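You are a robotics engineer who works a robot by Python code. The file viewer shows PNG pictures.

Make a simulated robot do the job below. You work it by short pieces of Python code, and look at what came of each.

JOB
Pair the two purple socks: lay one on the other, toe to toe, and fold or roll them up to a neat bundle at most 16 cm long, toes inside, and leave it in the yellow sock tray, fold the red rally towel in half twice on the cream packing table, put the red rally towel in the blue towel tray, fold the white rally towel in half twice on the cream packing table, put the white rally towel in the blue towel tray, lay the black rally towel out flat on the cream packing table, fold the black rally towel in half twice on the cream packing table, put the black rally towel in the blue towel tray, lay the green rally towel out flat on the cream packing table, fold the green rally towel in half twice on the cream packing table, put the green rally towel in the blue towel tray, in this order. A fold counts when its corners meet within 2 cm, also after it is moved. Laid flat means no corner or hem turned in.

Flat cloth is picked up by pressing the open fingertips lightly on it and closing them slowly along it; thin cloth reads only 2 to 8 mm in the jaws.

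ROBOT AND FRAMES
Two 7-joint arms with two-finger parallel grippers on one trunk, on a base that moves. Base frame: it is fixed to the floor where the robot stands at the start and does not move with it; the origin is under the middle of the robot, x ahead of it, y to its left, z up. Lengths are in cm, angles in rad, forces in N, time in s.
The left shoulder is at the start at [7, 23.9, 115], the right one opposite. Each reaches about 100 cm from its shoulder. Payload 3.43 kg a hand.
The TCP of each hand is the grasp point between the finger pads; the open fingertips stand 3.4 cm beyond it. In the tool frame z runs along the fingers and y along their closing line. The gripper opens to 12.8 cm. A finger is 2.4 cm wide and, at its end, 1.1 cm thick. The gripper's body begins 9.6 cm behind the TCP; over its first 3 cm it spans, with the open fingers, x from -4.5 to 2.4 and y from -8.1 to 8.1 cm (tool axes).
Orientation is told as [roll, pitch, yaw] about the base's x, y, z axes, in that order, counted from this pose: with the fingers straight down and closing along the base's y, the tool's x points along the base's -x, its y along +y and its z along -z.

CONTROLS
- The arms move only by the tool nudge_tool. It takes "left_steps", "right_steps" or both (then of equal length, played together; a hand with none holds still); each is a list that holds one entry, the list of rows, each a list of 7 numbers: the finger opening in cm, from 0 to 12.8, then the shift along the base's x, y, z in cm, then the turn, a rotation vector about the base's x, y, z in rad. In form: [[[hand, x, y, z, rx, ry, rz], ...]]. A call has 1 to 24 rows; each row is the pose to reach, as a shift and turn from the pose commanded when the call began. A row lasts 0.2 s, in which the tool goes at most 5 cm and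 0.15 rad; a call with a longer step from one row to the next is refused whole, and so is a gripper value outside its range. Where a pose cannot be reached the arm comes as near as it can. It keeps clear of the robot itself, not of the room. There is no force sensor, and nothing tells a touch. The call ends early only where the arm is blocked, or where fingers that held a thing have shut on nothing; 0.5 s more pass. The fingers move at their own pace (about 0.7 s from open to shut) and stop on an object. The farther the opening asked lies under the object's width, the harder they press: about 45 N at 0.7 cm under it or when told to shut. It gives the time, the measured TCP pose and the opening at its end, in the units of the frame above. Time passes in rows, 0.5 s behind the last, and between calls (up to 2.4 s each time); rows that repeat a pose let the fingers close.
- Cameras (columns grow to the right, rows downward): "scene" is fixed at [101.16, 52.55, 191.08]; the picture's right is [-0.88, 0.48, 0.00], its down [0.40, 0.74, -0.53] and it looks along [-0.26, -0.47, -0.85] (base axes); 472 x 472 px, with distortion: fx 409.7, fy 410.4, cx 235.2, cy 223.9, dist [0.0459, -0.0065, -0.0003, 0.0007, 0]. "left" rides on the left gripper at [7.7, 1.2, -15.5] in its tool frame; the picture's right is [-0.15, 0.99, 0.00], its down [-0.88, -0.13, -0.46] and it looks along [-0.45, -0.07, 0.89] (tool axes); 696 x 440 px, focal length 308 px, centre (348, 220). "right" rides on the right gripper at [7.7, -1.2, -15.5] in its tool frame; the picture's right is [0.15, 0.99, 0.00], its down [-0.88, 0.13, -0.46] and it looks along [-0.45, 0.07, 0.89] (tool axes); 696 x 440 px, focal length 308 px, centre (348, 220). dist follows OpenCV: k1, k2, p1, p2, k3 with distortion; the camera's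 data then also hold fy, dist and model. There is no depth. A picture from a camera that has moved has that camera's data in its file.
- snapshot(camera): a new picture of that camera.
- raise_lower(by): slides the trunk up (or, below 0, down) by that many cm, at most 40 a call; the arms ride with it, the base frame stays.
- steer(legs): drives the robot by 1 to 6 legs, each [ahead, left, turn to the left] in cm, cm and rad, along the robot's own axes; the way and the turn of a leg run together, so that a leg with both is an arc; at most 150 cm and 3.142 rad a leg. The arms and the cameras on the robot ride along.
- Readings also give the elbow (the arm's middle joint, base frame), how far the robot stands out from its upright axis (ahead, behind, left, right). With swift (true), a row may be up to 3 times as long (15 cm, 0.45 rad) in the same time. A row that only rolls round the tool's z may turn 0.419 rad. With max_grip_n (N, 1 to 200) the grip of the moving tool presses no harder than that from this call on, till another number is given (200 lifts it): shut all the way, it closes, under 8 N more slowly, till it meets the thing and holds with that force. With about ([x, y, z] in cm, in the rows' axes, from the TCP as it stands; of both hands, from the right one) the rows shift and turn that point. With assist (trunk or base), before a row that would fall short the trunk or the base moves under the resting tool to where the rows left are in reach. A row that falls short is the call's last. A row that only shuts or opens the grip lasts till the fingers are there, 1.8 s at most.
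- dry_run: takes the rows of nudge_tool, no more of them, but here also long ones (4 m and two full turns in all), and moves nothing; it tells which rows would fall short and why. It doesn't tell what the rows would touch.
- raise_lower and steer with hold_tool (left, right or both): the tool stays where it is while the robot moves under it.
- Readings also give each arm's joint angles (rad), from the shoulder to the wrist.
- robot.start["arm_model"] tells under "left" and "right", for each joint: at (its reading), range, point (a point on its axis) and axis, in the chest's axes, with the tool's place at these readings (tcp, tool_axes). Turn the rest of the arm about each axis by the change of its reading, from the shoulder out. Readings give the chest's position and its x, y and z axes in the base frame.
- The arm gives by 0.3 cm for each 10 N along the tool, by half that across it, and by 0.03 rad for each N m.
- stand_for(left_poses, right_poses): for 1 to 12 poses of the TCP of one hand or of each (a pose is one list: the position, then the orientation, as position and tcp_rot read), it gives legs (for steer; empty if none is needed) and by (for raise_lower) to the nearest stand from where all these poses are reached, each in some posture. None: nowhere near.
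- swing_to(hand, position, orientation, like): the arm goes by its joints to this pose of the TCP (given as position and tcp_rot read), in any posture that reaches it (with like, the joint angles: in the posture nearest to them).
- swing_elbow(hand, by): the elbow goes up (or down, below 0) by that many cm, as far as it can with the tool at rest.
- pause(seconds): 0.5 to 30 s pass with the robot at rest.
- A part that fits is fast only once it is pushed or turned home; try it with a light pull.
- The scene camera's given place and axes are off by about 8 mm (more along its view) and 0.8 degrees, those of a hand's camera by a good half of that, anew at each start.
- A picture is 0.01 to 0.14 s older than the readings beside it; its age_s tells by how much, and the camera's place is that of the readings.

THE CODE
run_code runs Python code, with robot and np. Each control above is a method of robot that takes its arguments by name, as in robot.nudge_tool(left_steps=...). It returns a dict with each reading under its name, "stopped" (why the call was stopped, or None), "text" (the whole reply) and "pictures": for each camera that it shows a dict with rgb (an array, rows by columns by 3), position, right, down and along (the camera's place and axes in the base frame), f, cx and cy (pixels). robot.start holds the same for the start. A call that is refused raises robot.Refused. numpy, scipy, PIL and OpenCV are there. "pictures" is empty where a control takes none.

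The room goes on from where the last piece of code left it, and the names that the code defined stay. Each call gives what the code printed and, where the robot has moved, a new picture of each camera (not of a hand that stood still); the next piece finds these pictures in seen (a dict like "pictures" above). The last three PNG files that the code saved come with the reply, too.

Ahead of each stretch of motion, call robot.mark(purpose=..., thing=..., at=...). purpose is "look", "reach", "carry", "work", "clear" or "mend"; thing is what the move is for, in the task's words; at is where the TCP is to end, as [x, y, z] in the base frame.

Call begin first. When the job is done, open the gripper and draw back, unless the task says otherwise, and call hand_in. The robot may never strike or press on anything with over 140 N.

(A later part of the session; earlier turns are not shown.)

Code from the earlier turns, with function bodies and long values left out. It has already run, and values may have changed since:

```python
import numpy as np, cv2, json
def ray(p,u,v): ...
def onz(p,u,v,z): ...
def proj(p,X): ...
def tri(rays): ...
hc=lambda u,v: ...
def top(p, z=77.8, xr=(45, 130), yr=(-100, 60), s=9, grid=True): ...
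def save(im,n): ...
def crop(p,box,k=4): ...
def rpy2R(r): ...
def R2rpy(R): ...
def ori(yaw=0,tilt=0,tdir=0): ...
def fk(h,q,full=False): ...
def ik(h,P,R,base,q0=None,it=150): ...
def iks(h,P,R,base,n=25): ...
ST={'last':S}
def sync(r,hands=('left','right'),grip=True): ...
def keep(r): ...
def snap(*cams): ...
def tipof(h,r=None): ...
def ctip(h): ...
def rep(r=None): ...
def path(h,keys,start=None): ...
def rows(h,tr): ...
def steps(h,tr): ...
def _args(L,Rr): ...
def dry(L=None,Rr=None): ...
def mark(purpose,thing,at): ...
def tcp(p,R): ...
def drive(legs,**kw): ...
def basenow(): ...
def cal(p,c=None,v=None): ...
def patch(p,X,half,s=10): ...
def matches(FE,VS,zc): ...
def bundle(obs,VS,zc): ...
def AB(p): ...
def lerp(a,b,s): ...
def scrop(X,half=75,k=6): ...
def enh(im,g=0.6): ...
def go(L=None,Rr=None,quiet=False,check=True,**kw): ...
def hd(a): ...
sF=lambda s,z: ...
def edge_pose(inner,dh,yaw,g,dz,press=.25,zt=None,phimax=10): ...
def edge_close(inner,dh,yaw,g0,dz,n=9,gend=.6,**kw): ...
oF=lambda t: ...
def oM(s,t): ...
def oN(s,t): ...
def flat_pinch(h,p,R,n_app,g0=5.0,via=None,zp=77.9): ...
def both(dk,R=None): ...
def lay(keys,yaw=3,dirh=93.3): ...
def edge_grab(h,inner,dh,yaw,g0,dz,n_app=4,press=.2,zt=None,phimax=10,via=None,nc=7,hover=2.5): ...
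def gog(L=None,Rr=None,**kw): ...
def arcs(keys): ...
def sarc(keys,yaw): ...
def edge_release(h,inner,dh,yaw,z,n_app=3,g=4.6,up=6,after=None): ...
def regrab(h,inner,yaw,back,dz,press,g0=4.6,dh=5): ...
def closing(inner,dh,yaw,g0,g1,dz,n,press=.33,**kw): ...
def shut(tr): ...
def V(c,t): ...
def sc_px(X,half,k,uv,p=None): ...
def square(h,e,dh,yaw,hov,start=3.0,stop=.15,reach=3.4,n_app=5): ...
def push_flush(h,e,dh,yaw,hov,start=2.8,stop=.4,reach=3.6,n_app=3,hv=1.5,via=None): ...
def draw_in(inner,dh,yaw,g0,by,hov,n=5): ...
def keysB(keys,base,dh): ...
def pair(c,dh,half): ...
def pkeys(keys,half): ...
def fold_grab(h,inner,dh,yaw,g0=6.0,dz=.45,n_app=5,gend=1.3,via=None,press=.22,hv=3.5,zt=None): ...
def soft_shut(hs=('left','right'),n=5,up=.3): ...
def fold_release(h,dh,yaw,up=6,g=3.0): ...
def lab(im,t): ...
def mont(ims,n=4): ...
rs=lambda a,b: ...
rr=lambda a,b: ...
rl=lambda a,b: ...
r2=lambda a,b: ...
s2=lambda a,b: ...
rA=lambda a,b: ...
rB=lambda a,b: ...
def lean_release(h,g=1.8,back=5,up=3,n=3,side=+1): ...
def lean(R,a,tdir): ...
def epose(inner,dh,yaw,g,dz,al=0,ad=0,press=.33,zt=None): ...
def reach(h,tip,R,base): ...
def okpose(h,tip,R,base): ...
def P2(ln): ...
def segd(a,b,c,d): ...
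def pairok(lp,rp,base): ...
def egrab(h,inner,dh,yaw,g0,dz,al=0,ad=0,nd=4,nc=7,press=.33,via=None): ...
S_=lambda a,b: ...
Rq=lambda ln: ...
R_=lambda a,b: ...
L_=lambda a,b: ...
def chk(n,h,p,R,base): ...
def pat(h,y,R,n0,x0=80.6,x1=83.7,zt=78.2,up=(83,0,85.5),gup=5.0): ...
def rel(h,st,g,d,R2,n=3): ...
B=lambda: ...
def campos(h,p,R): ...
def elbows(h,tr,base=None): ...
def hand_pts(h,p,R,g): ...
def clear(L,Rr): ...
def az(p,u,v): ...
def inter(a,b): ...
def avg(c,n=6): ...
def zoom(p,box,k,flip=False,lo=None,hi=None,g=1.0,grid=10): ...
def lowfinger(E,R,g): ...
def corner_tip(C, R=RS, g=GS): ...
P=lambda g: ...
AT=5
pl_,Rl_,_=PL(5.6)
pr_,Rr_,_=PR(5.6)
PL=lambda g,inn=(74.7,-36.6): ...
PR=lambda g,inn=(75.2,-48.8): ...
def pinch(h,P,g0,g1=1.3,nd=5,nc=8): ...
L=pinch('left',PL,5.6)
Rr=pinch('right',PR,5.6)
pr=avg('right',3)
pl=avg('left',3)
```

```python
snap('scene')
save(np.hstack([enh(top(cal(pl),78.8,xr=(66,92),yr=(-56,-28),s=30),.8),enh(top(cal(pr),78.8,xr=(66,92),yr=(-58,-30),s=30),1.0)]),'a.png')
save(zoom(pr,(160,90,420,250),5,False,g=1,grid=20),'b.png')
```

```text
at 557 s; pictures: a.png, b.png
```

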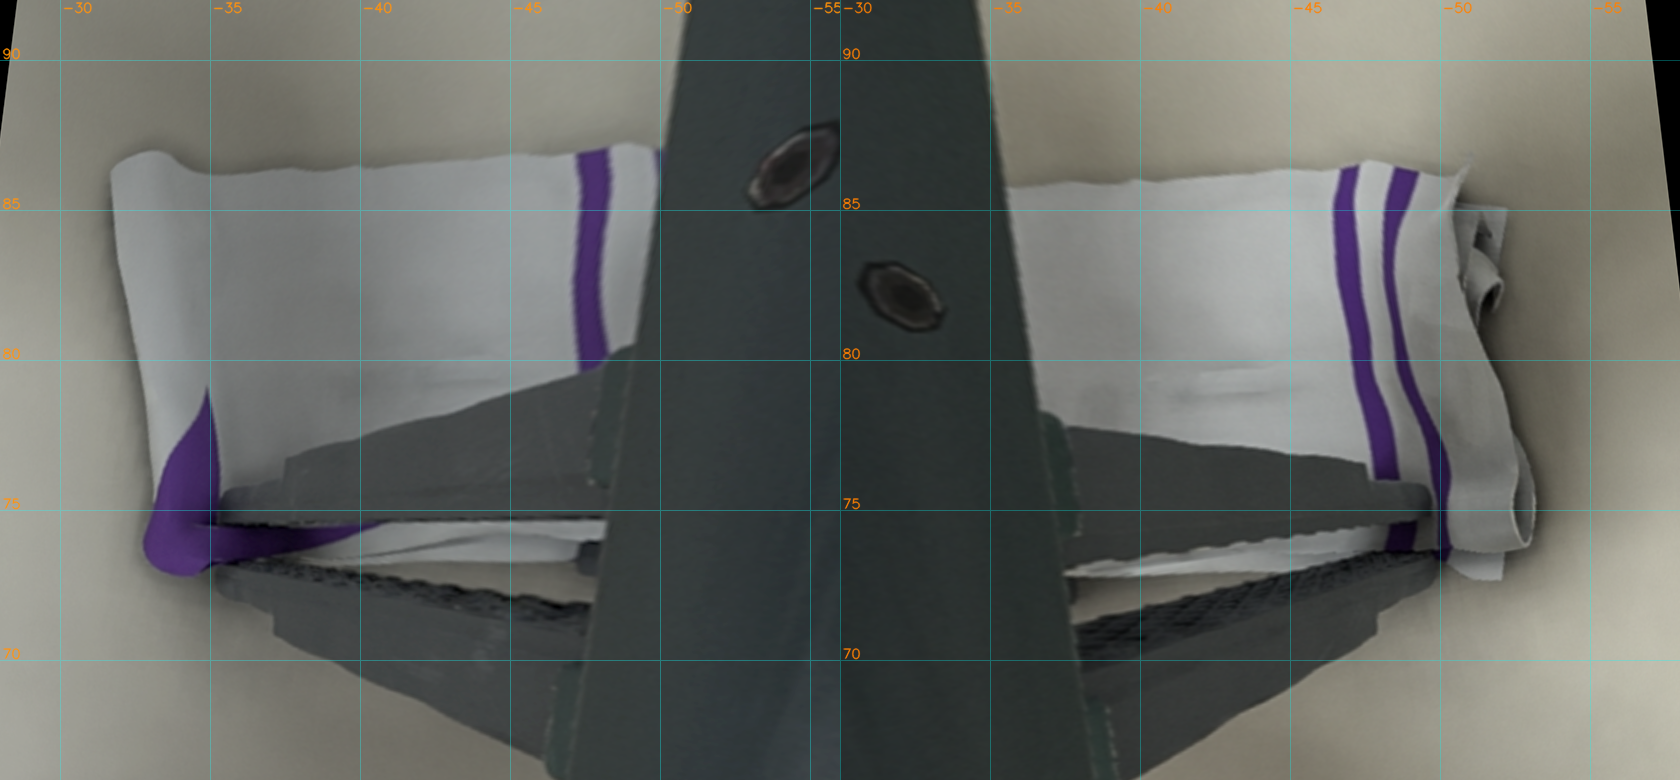

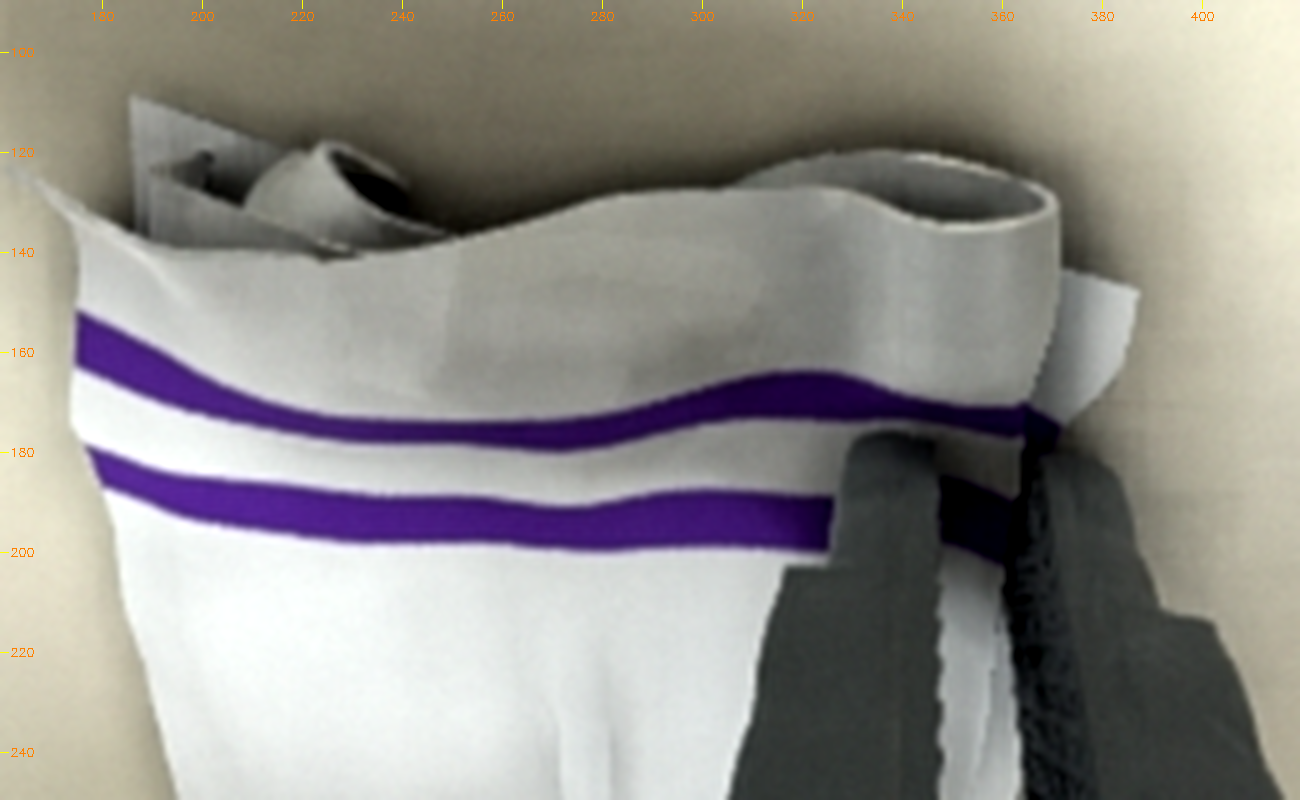

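```python
mark('reach','white rally towel',(77,-49,81.5))
PR=lambda g,inn=(77.7,-48.6):epose(inn,0,90,g,.24,AT,90,press=.38)
p0,R0,_=PR(5.8)
pR=ctip('right')
Rr=path('right',[(2,pR+[-.3,0,1.2],None,2.6),(3,p0+[0,0,2.4],R0,5.8),(4,p0,None,None)])+[PR(g) for g in np.linspace(5.8,1.5,9)[1:]]
pL,RL,_=PL(1.0,(74.45,-36.6))
L=path('left',[(2,pL+[0,0,.1],RL,1.0),(2,pL+[.1,0,.15],None,0.0),(2,pL+[.1,0,.3],None,0.0),(11,None,None,None)])
def gosafe(L,Rr,**kw):
    """like go, but a false 'left the tool' stop only re-syncs and reports the row"""
    try: go(L,Rr,**kw);return None
    except RuntimeError as e:
        if 'held thing left' not in str(e): raise
        sync(ST['last'],grip=False);return str(e)
print(gosafe(L,Rr,max_grip_n=35))
pr=avg('right',3);pl=avg('left',3)
save(np.hstack([zoom(pl,(290,110,430,300),6,False,g=1,grid=20),zoom(pr,(280,100,420,290),6,False,g=1,grid=20)]),'a.png')
```

```text
t 561.1 stopped None base [26.59, -34.47, 0.0] chest z 114.24
  left tip [ 73.98 -36.63  78.42] err [-0.08 -0.03  0.06] [ 0.001 -0.003 -0.005] grip 0.33 q [ 1.65  0.24 -1.94  2.13  1.24 -1.21  0.39] elb [75.9, -3.19, 116.6]
  right tip [ 76.86 -48.57  78.34] err [-0.1   0.04  0.48] [-0.001 -0.001  0.002] grip 1.44 q [ 1.53  0.7  -1.8   2.17  1.31 -1.29 -0.05] elb [68.4, -83.4, 112.1]
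None
at 561 s; pictures: scene, right, left, a.png
```

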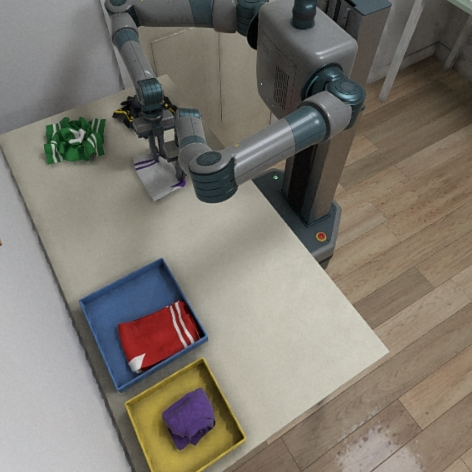

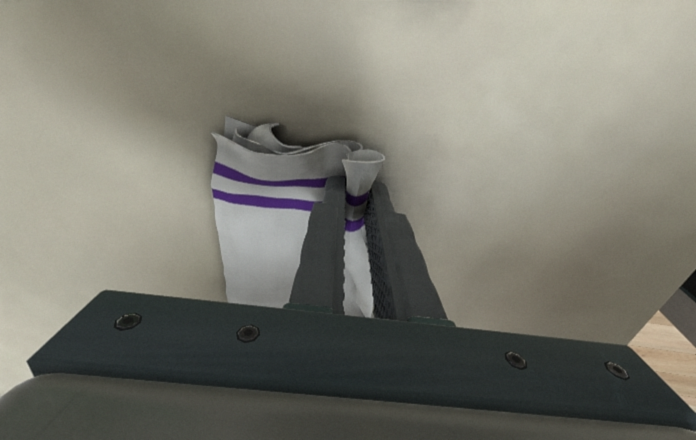

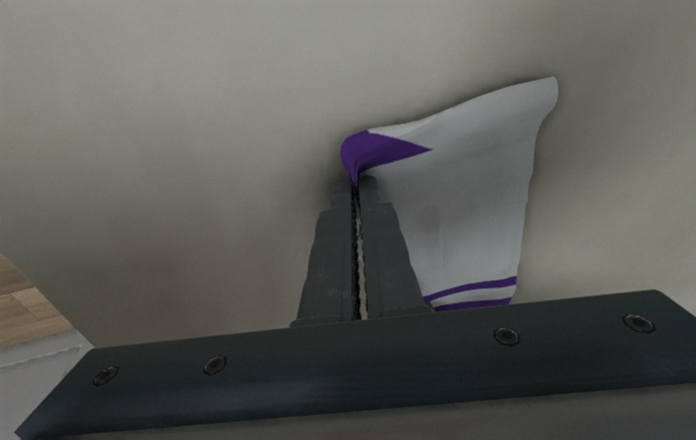

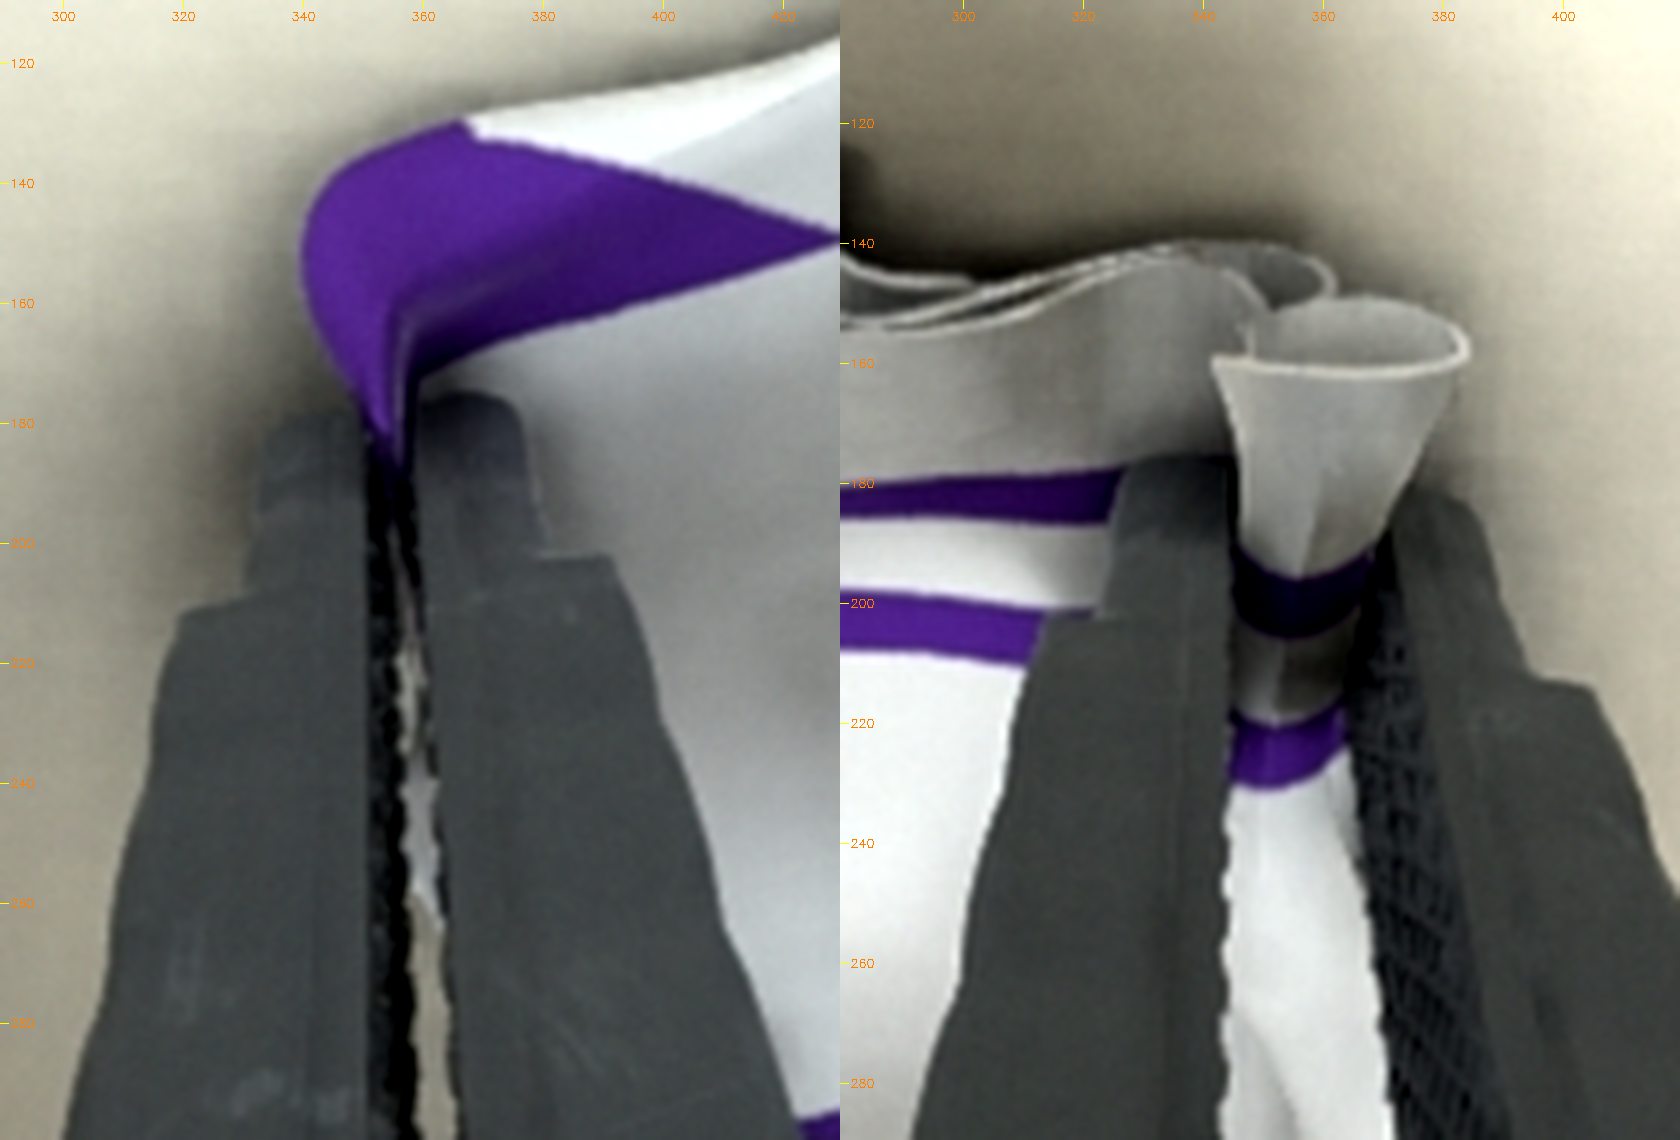

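```python
mark('carry','white rally towel',(77.5,-48.6,86))
p,R,_=PR(1.0)
Rr=[PR(1.1),(p,R,0.6),(p,R,0.0),(p+[0,0,.1],R,0.0),(p+[0,0,.45],R,0.0)]
L=path('left',[(5,None,None,0.0)])
s=gosafe(L,Rr,max_grip_n=35);print(s)
if s is None:
    L=path('left',[(5,(75,-36.6,82.5),lean(ori(-90),AT,-90),0.0)]);Rr=path('right',[(5,(77.5,-48.6,82.5),lean(ori(90),AT,90),0.0)])
    print(gosafe(L,Rr,max_grip_n=35))
pr=avg('right',3);pl=avg('left',3)
save(np.hstack([zoom(pl,(260,60,480,280),4,False,g=1,grid=20),zoom(pr,(220,60,440,280),4,False,g=1,grid=20)]),'a.png')
```

```text
t 562.9 stopped None base [26.6, -34.47, 0.0] chest z 114.23
  left tip [ 74.02 -36.65  78.41] err [-0.04 -0.05  0.05] [ 0.    -0.003 -0.005] grip 0.33 q [ 1.66  0.24 -1.94  2.13  1.25 -1.21  0.39] elb [75.9, -3.19, 116.6]
  right tip [ 77.25 -48.56  78.41] err [0.06 0.04 0.09] [-0.001  0.001  0.005] grip 0.57 q [ 1.53  0.7  -1.79  2.18  1.28 -1.29 -0.04] elb [68.4, -83.5, 112.1]
None
t 564.4 stopped None base [26.59, -34.47, 0.0] chest z 114.89
  left tip [ 75.04 -36.58  82.48] err [ 0.03  0.02 -0.02] [ 0.    -0.002 -0.001] grip 0.3 q [ 1.69  0.28 -1.86  2.    1.55 -1.21  0.13] elb [75.4, -1.6, 118.9]
  right tip [ 77.51 -48.62  82.49] err [-0.01 -0.01 -0.01] [-0.003 -0.005 -0.   ] grip 0.57 q [ 1.59  0.69 -1.75  2.1   1.5  -1.34 -0.15] elb [68.7, -83.2, 115.0]
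None
at 565 s; pictures: scene, right, left, a.png
```

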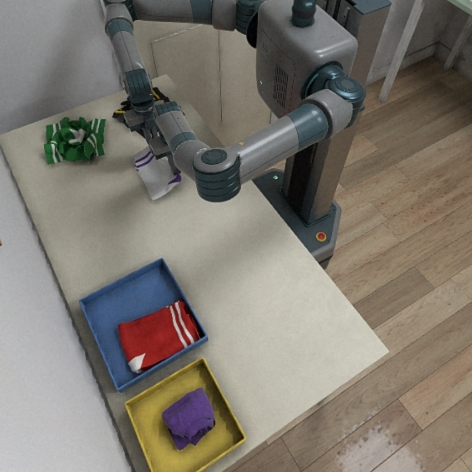

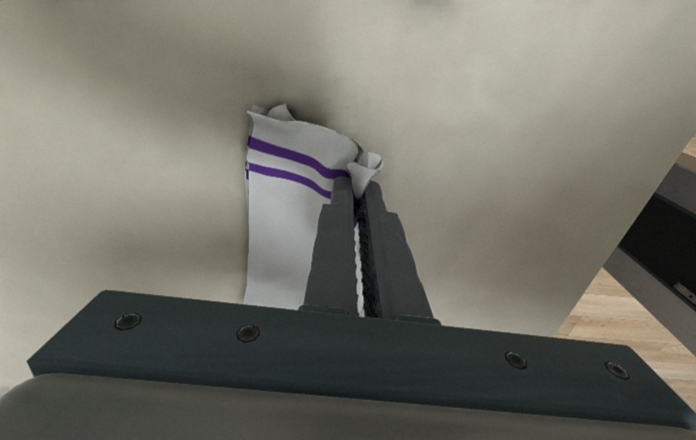

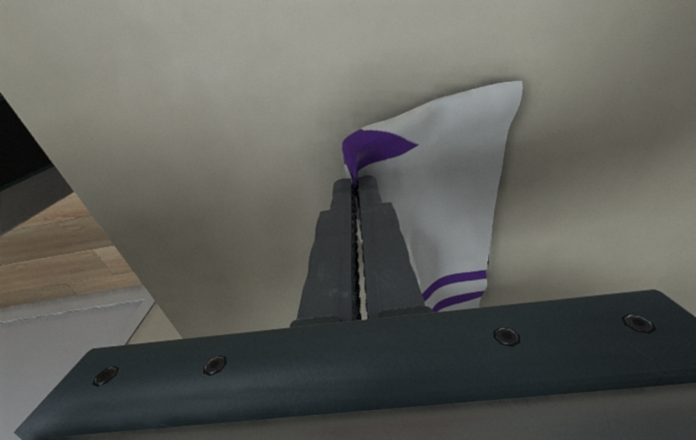

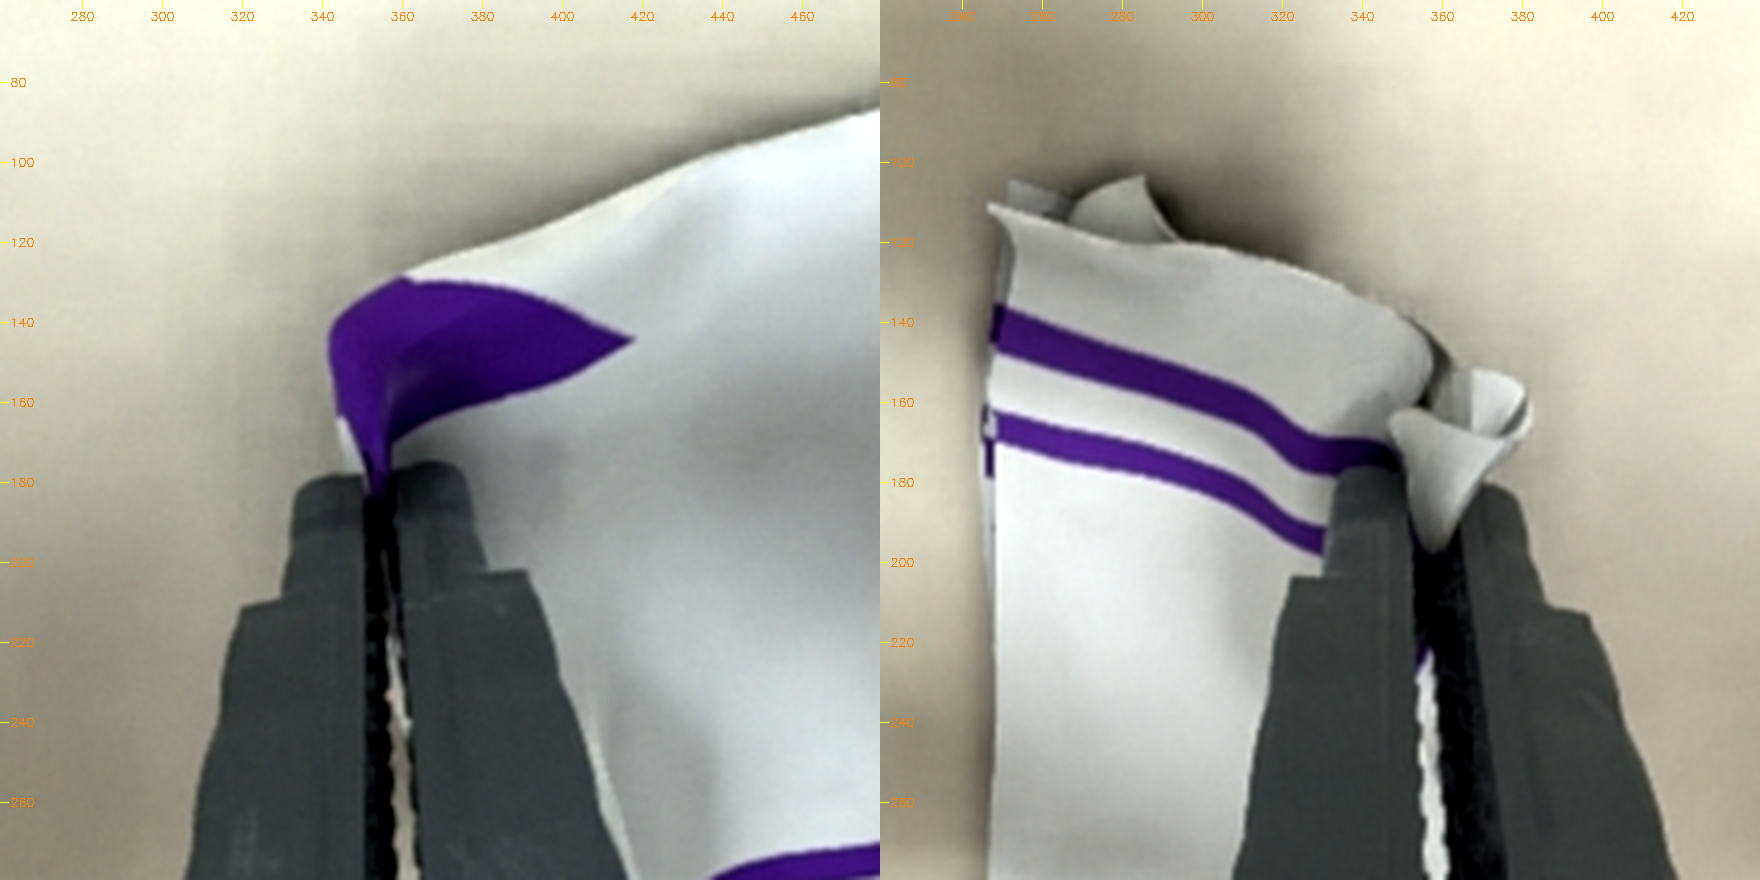

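```python
mark('carry','white rally towel',(81,-47,97))
L=path('left',[(5,(79.5,-36.4,89),None,0.0),(5,(82,-35.8,95.2),None,0.0),(1,None,None,None)])
Rr=path('right',[(5,(80.5,-48.6,87.8),None,0.0),(5,(82,-48.1,93.6),None,0.0),(1,None,None,None)])
print(gosafe(L,Rr,max_grip_n=35))
pr=avg('right',3);pl=avg('left',3);snap('scene')
save(np.hstack([zoom(pl,(280,90,440,250),6,False,g=1,grid=20),zoom(pr,(270,90,430,250),6,False,g=1,grid=20)]),'a.png')
save(enh(scrop((82,-42,88),30,14),.8),'b.png')
```

```text
t 567.2 stopped None base [26.59, -34.47, 0.0] chest z 114.84
  left tip [ 82.04 -35.76  95.13] err [ 0.03  0.04 -0.07] [ 0.    -0.002 -0.001] grip 0.3 q [ 1.84  0.31 -1.72  1.78  1.81 -1.37 -0.13] elb [74.0, -0.5, 125.4]
  right tip [ 82.05 -48.06  93.56] err [ 0.06  0.04 -0.04] [0.002 0.002 0.   ] grip 0.57 q [ 1.75  0.65 -1.64  1.95  1.74 -1.47 -0.28] elb [69.1, -81.8, 120.9]
None
at 568 s; pictures: scene, right, left, a.png, b.png
```

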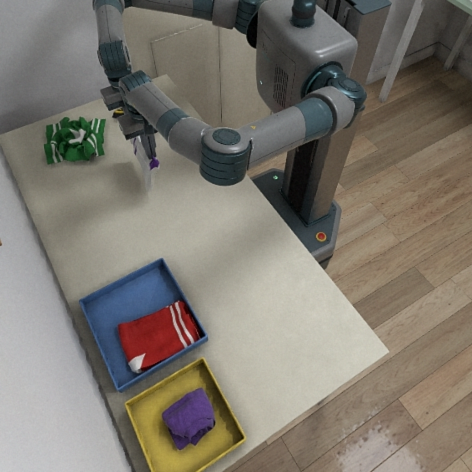

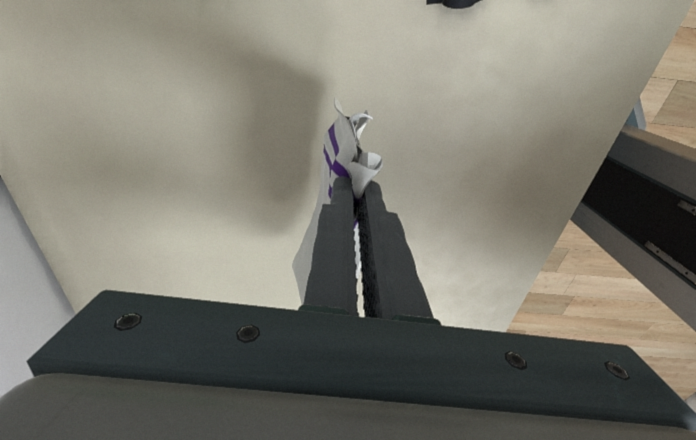

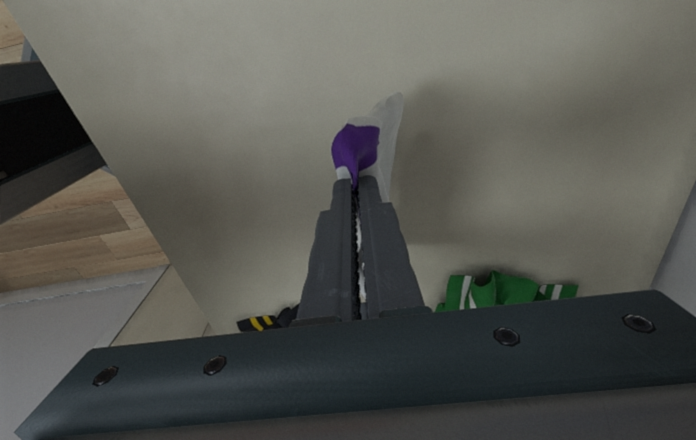

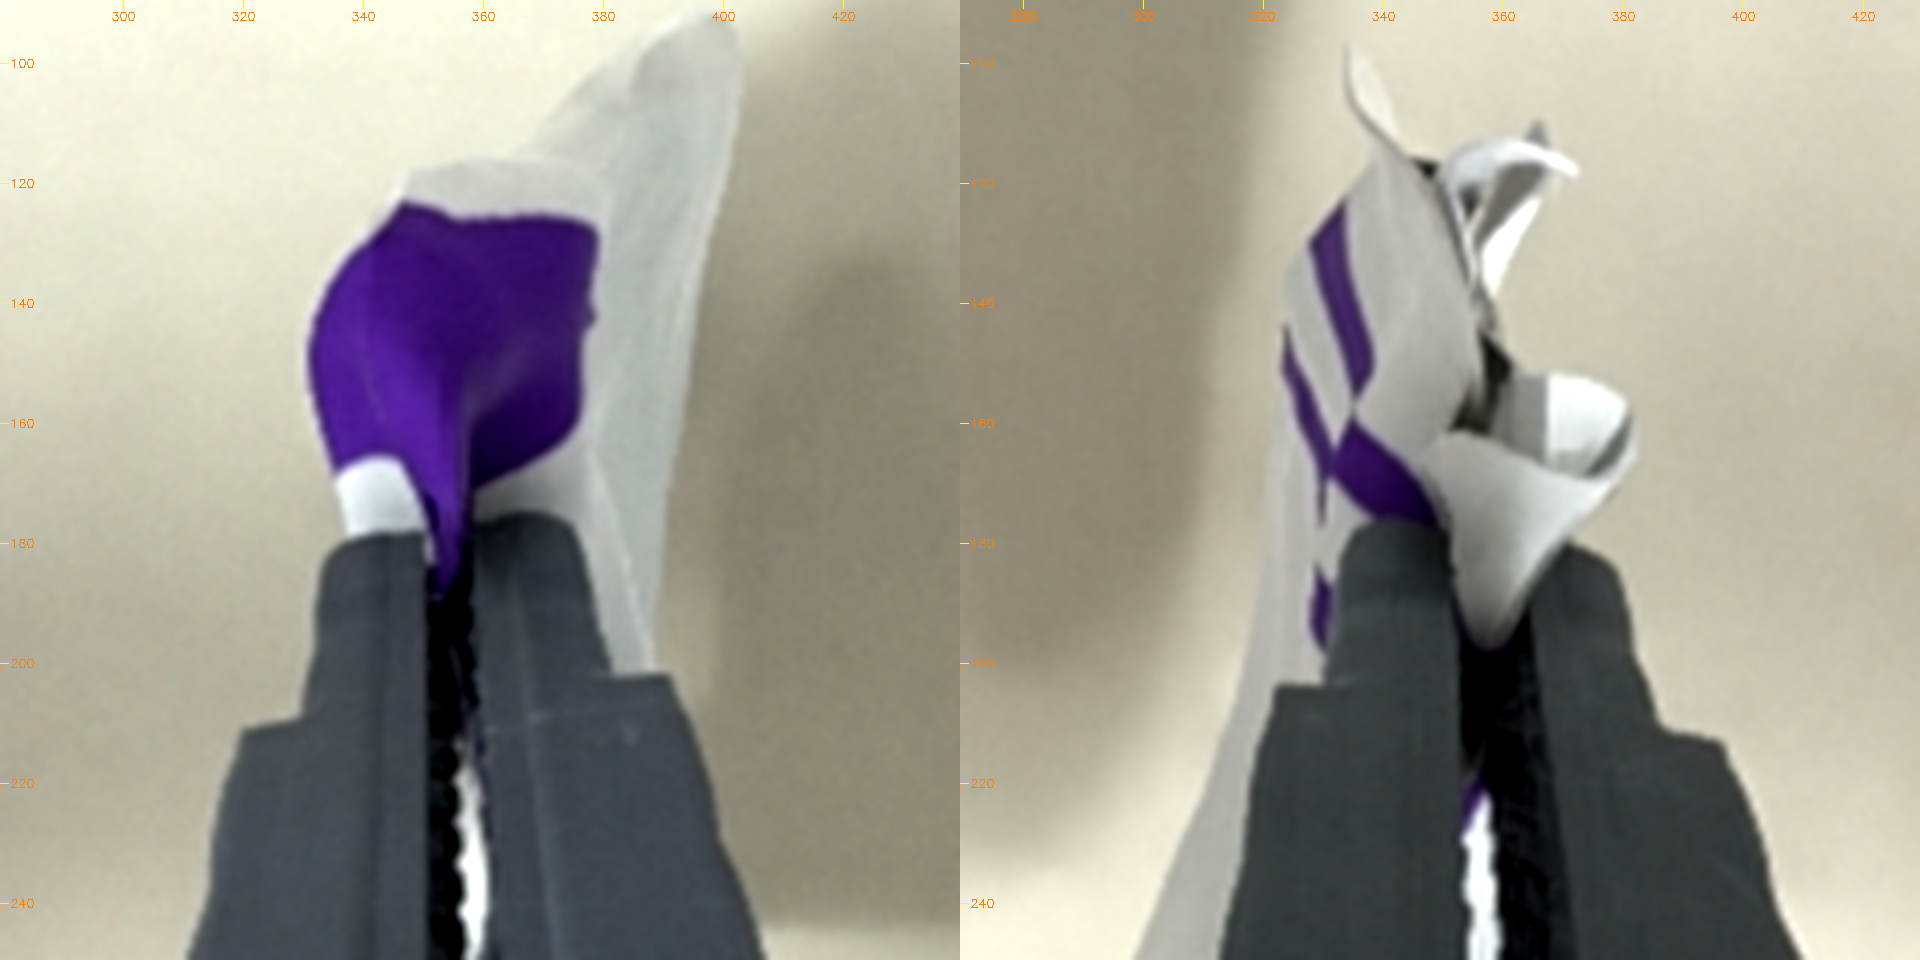

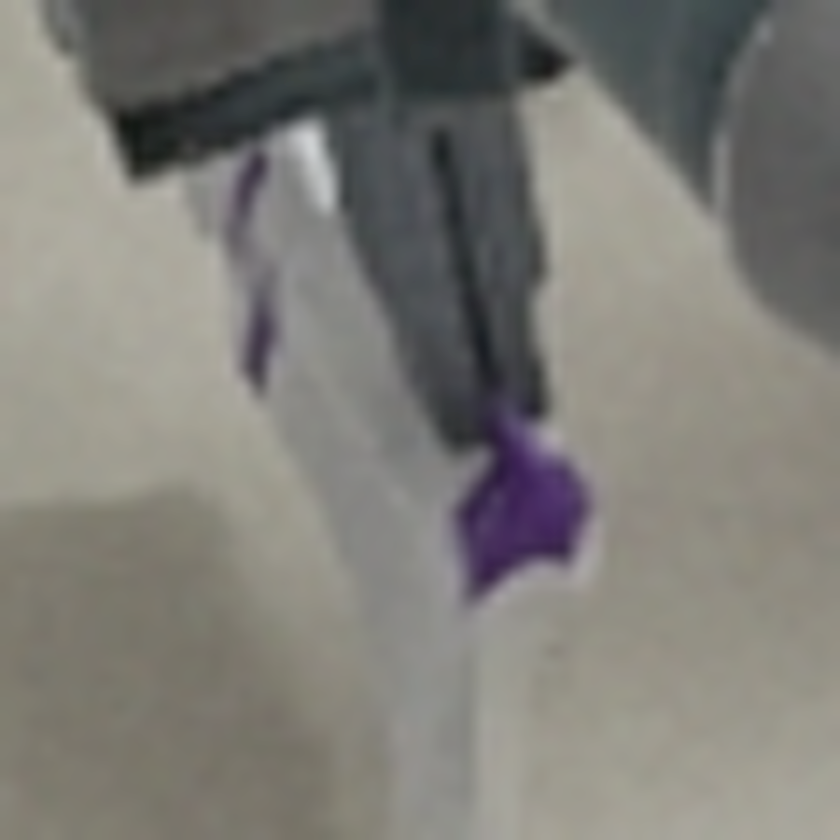

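```python
mark('mend','white rally towel',(76,-48,84))
ks=[(4,88.5,91.3),(3,87,87.6),(4,81.5,85),(4,77.5,82.2),(3,75.5,80.3)]
L=path('left',[(n,(x-1.7*min(1,(91.3-z)/10),-35.9,z+1.6*max(0,(z-80.3)/11)),None,0.0) for n,x,z in ks])
Rr=path('right',[(n,(x,-48.1,z),None,0.0) for n,x,z in ks])
print(gosafe(L,Rr,max_grip_n=35))
pr=avg('right',3);pl=avg('left',3);snap('scene')
save(zoom(pr,(180,80,400,230),6,False,g=1,grid=20),'a.png')
save(np.hstack([enh(top(cal(pl),78.8,xr=(66,92),yr=(-56,-28),s=30),.8),enh(top(cal(pr),78.8,xr=(66,92),yr=(-58,-30),s=30),1.0)]),'b.png')
```

```text
t 572.0 stopped None base [26.59, -34.47, 0.0] chest z 114.9
  left tip [ 73.83 -35.89  80.26] err [ 0.02  0.01 -0.04] [ 0.    -0.004 -0.001] grip 0.3 q [ 1.65  0.29 -1.88  2.03  1.49 -1.19  0.18] elb [75.5, -1.2, 117.3]
  right tip [ 75.59 -48.09  80.27] err [ 0.08  0.01 -0.03] [-0.    -0.002  0.   ] grip 0.57 q [ 1.55  0.68 -1.77  2.15  1.44 -1.32 -0.09] elb [68.8, -83.0, 113.39]
None
at 572 s; pictures: scene, right, left, a.png, b.png
```

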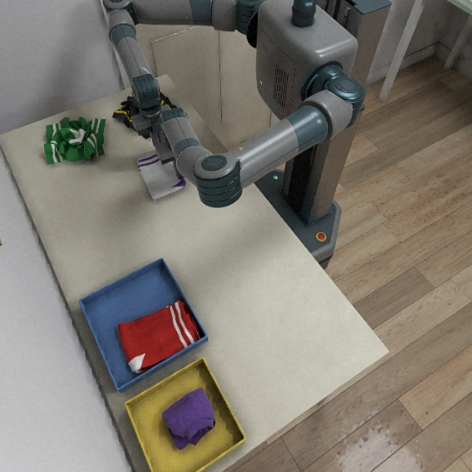

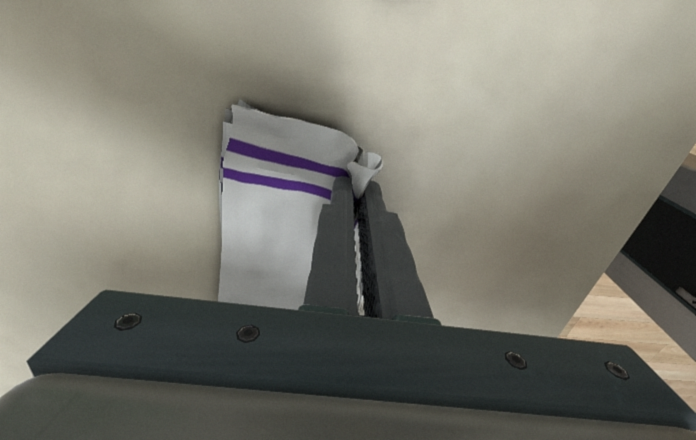

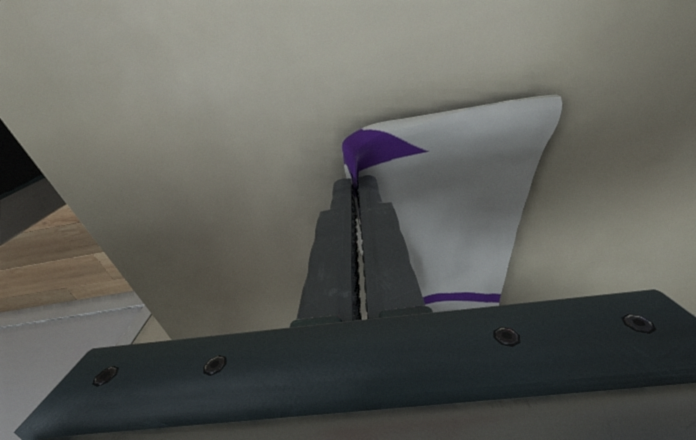

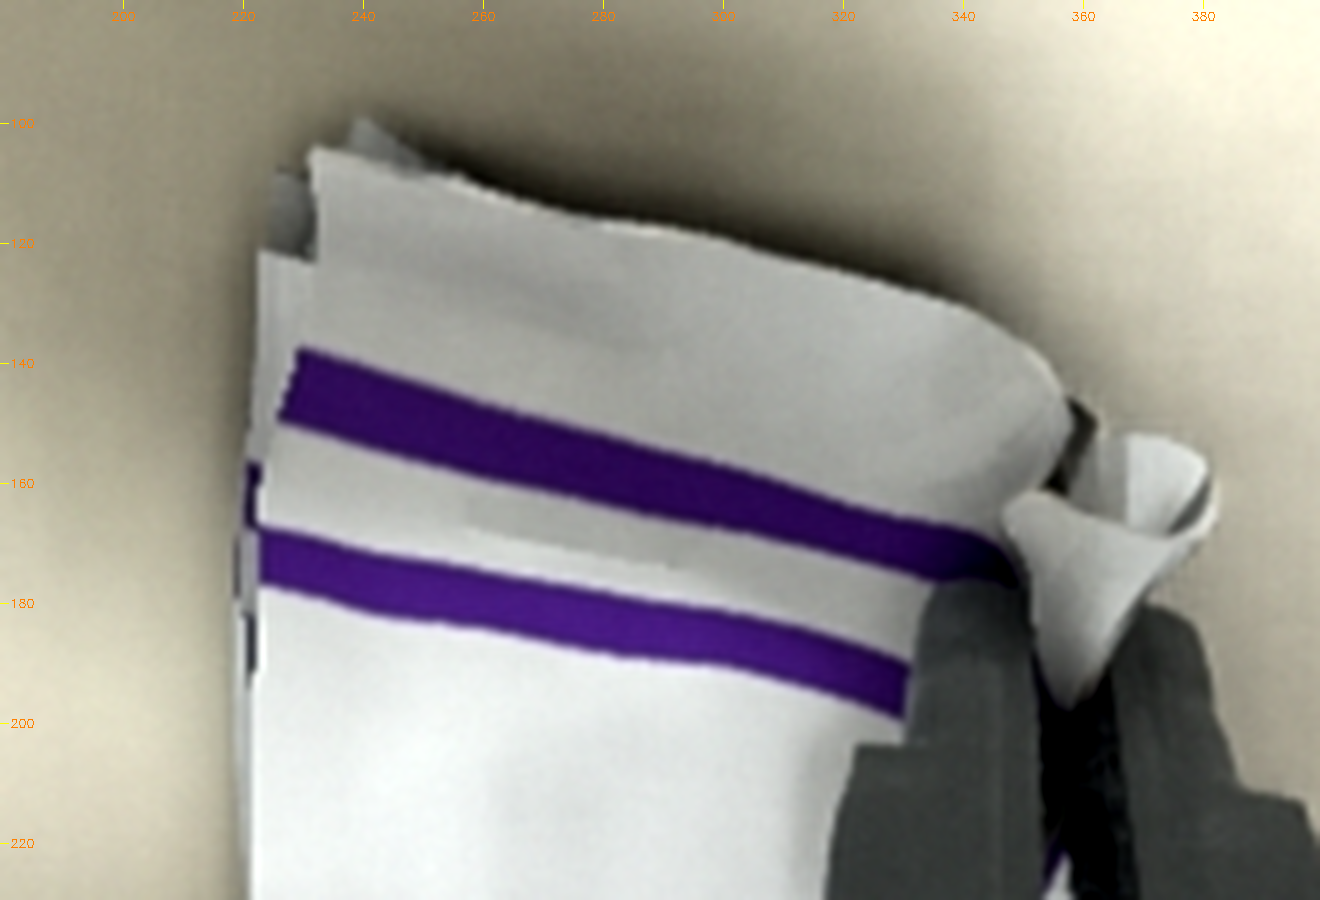

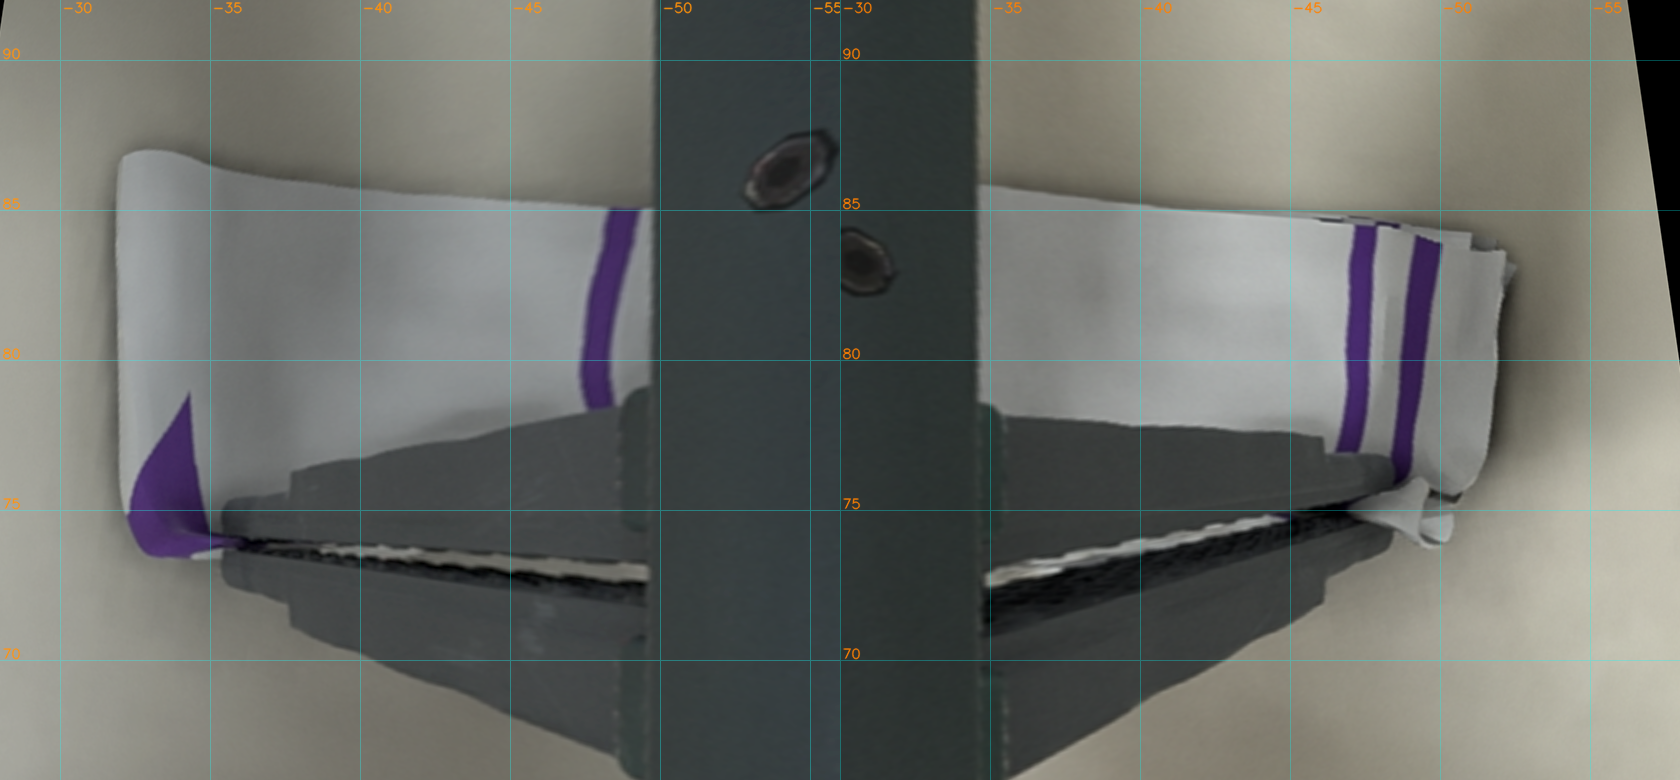

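```python
mark('carry','white rally towel',(82,-46,98))
L=path('left',[(4,(76.5,-35.9,86.3),None,0.0),(6,(82,-35.2,96),None,0.0),(1,None,None,None)])
Rr=path('right',[(4,(78,-48.1,85.6),None,0.0),(6,(82,-47.5,94.4),None,0.0),(1,None,None,None)])
print(gosafe(L,Rr,max_grip_n=35))
pr=avg('right',3);pl=avg('left',3)
save(np.hstack([zoom(pl,(280,70,440,230),6,False,g=1,grid=20),zoom(pr,(280,80,400,200),8,False,g=1,grid=20)]),'a.png')
```

```text
t 574.7 stopped None base [26.59, -34.47, 0.0] chest z 114.84
  left tip [ 82.06 -35.2   95.97] err [ 0.05  0.   -0.03] [ 0.    -0.002 -0.001] grip 0.3 q [ 1.84  0.32 -1.7   1.79  1.82 -1.38 -0.14] elb [73.8, 0.1, 125.7]
  right tip [ 82.08 -47.54  94.34] err [ 0.07 -0.03 -0.06] [-0.002 -0.002  0.   ] grip 0.57 q [ 1.75  0.64 -1.62  1.94  1.74 -1.48 -0.27] elb [69.4, -81.4, 121.1]
None
at 576 s; pictures: scene, right, left, a.png
```

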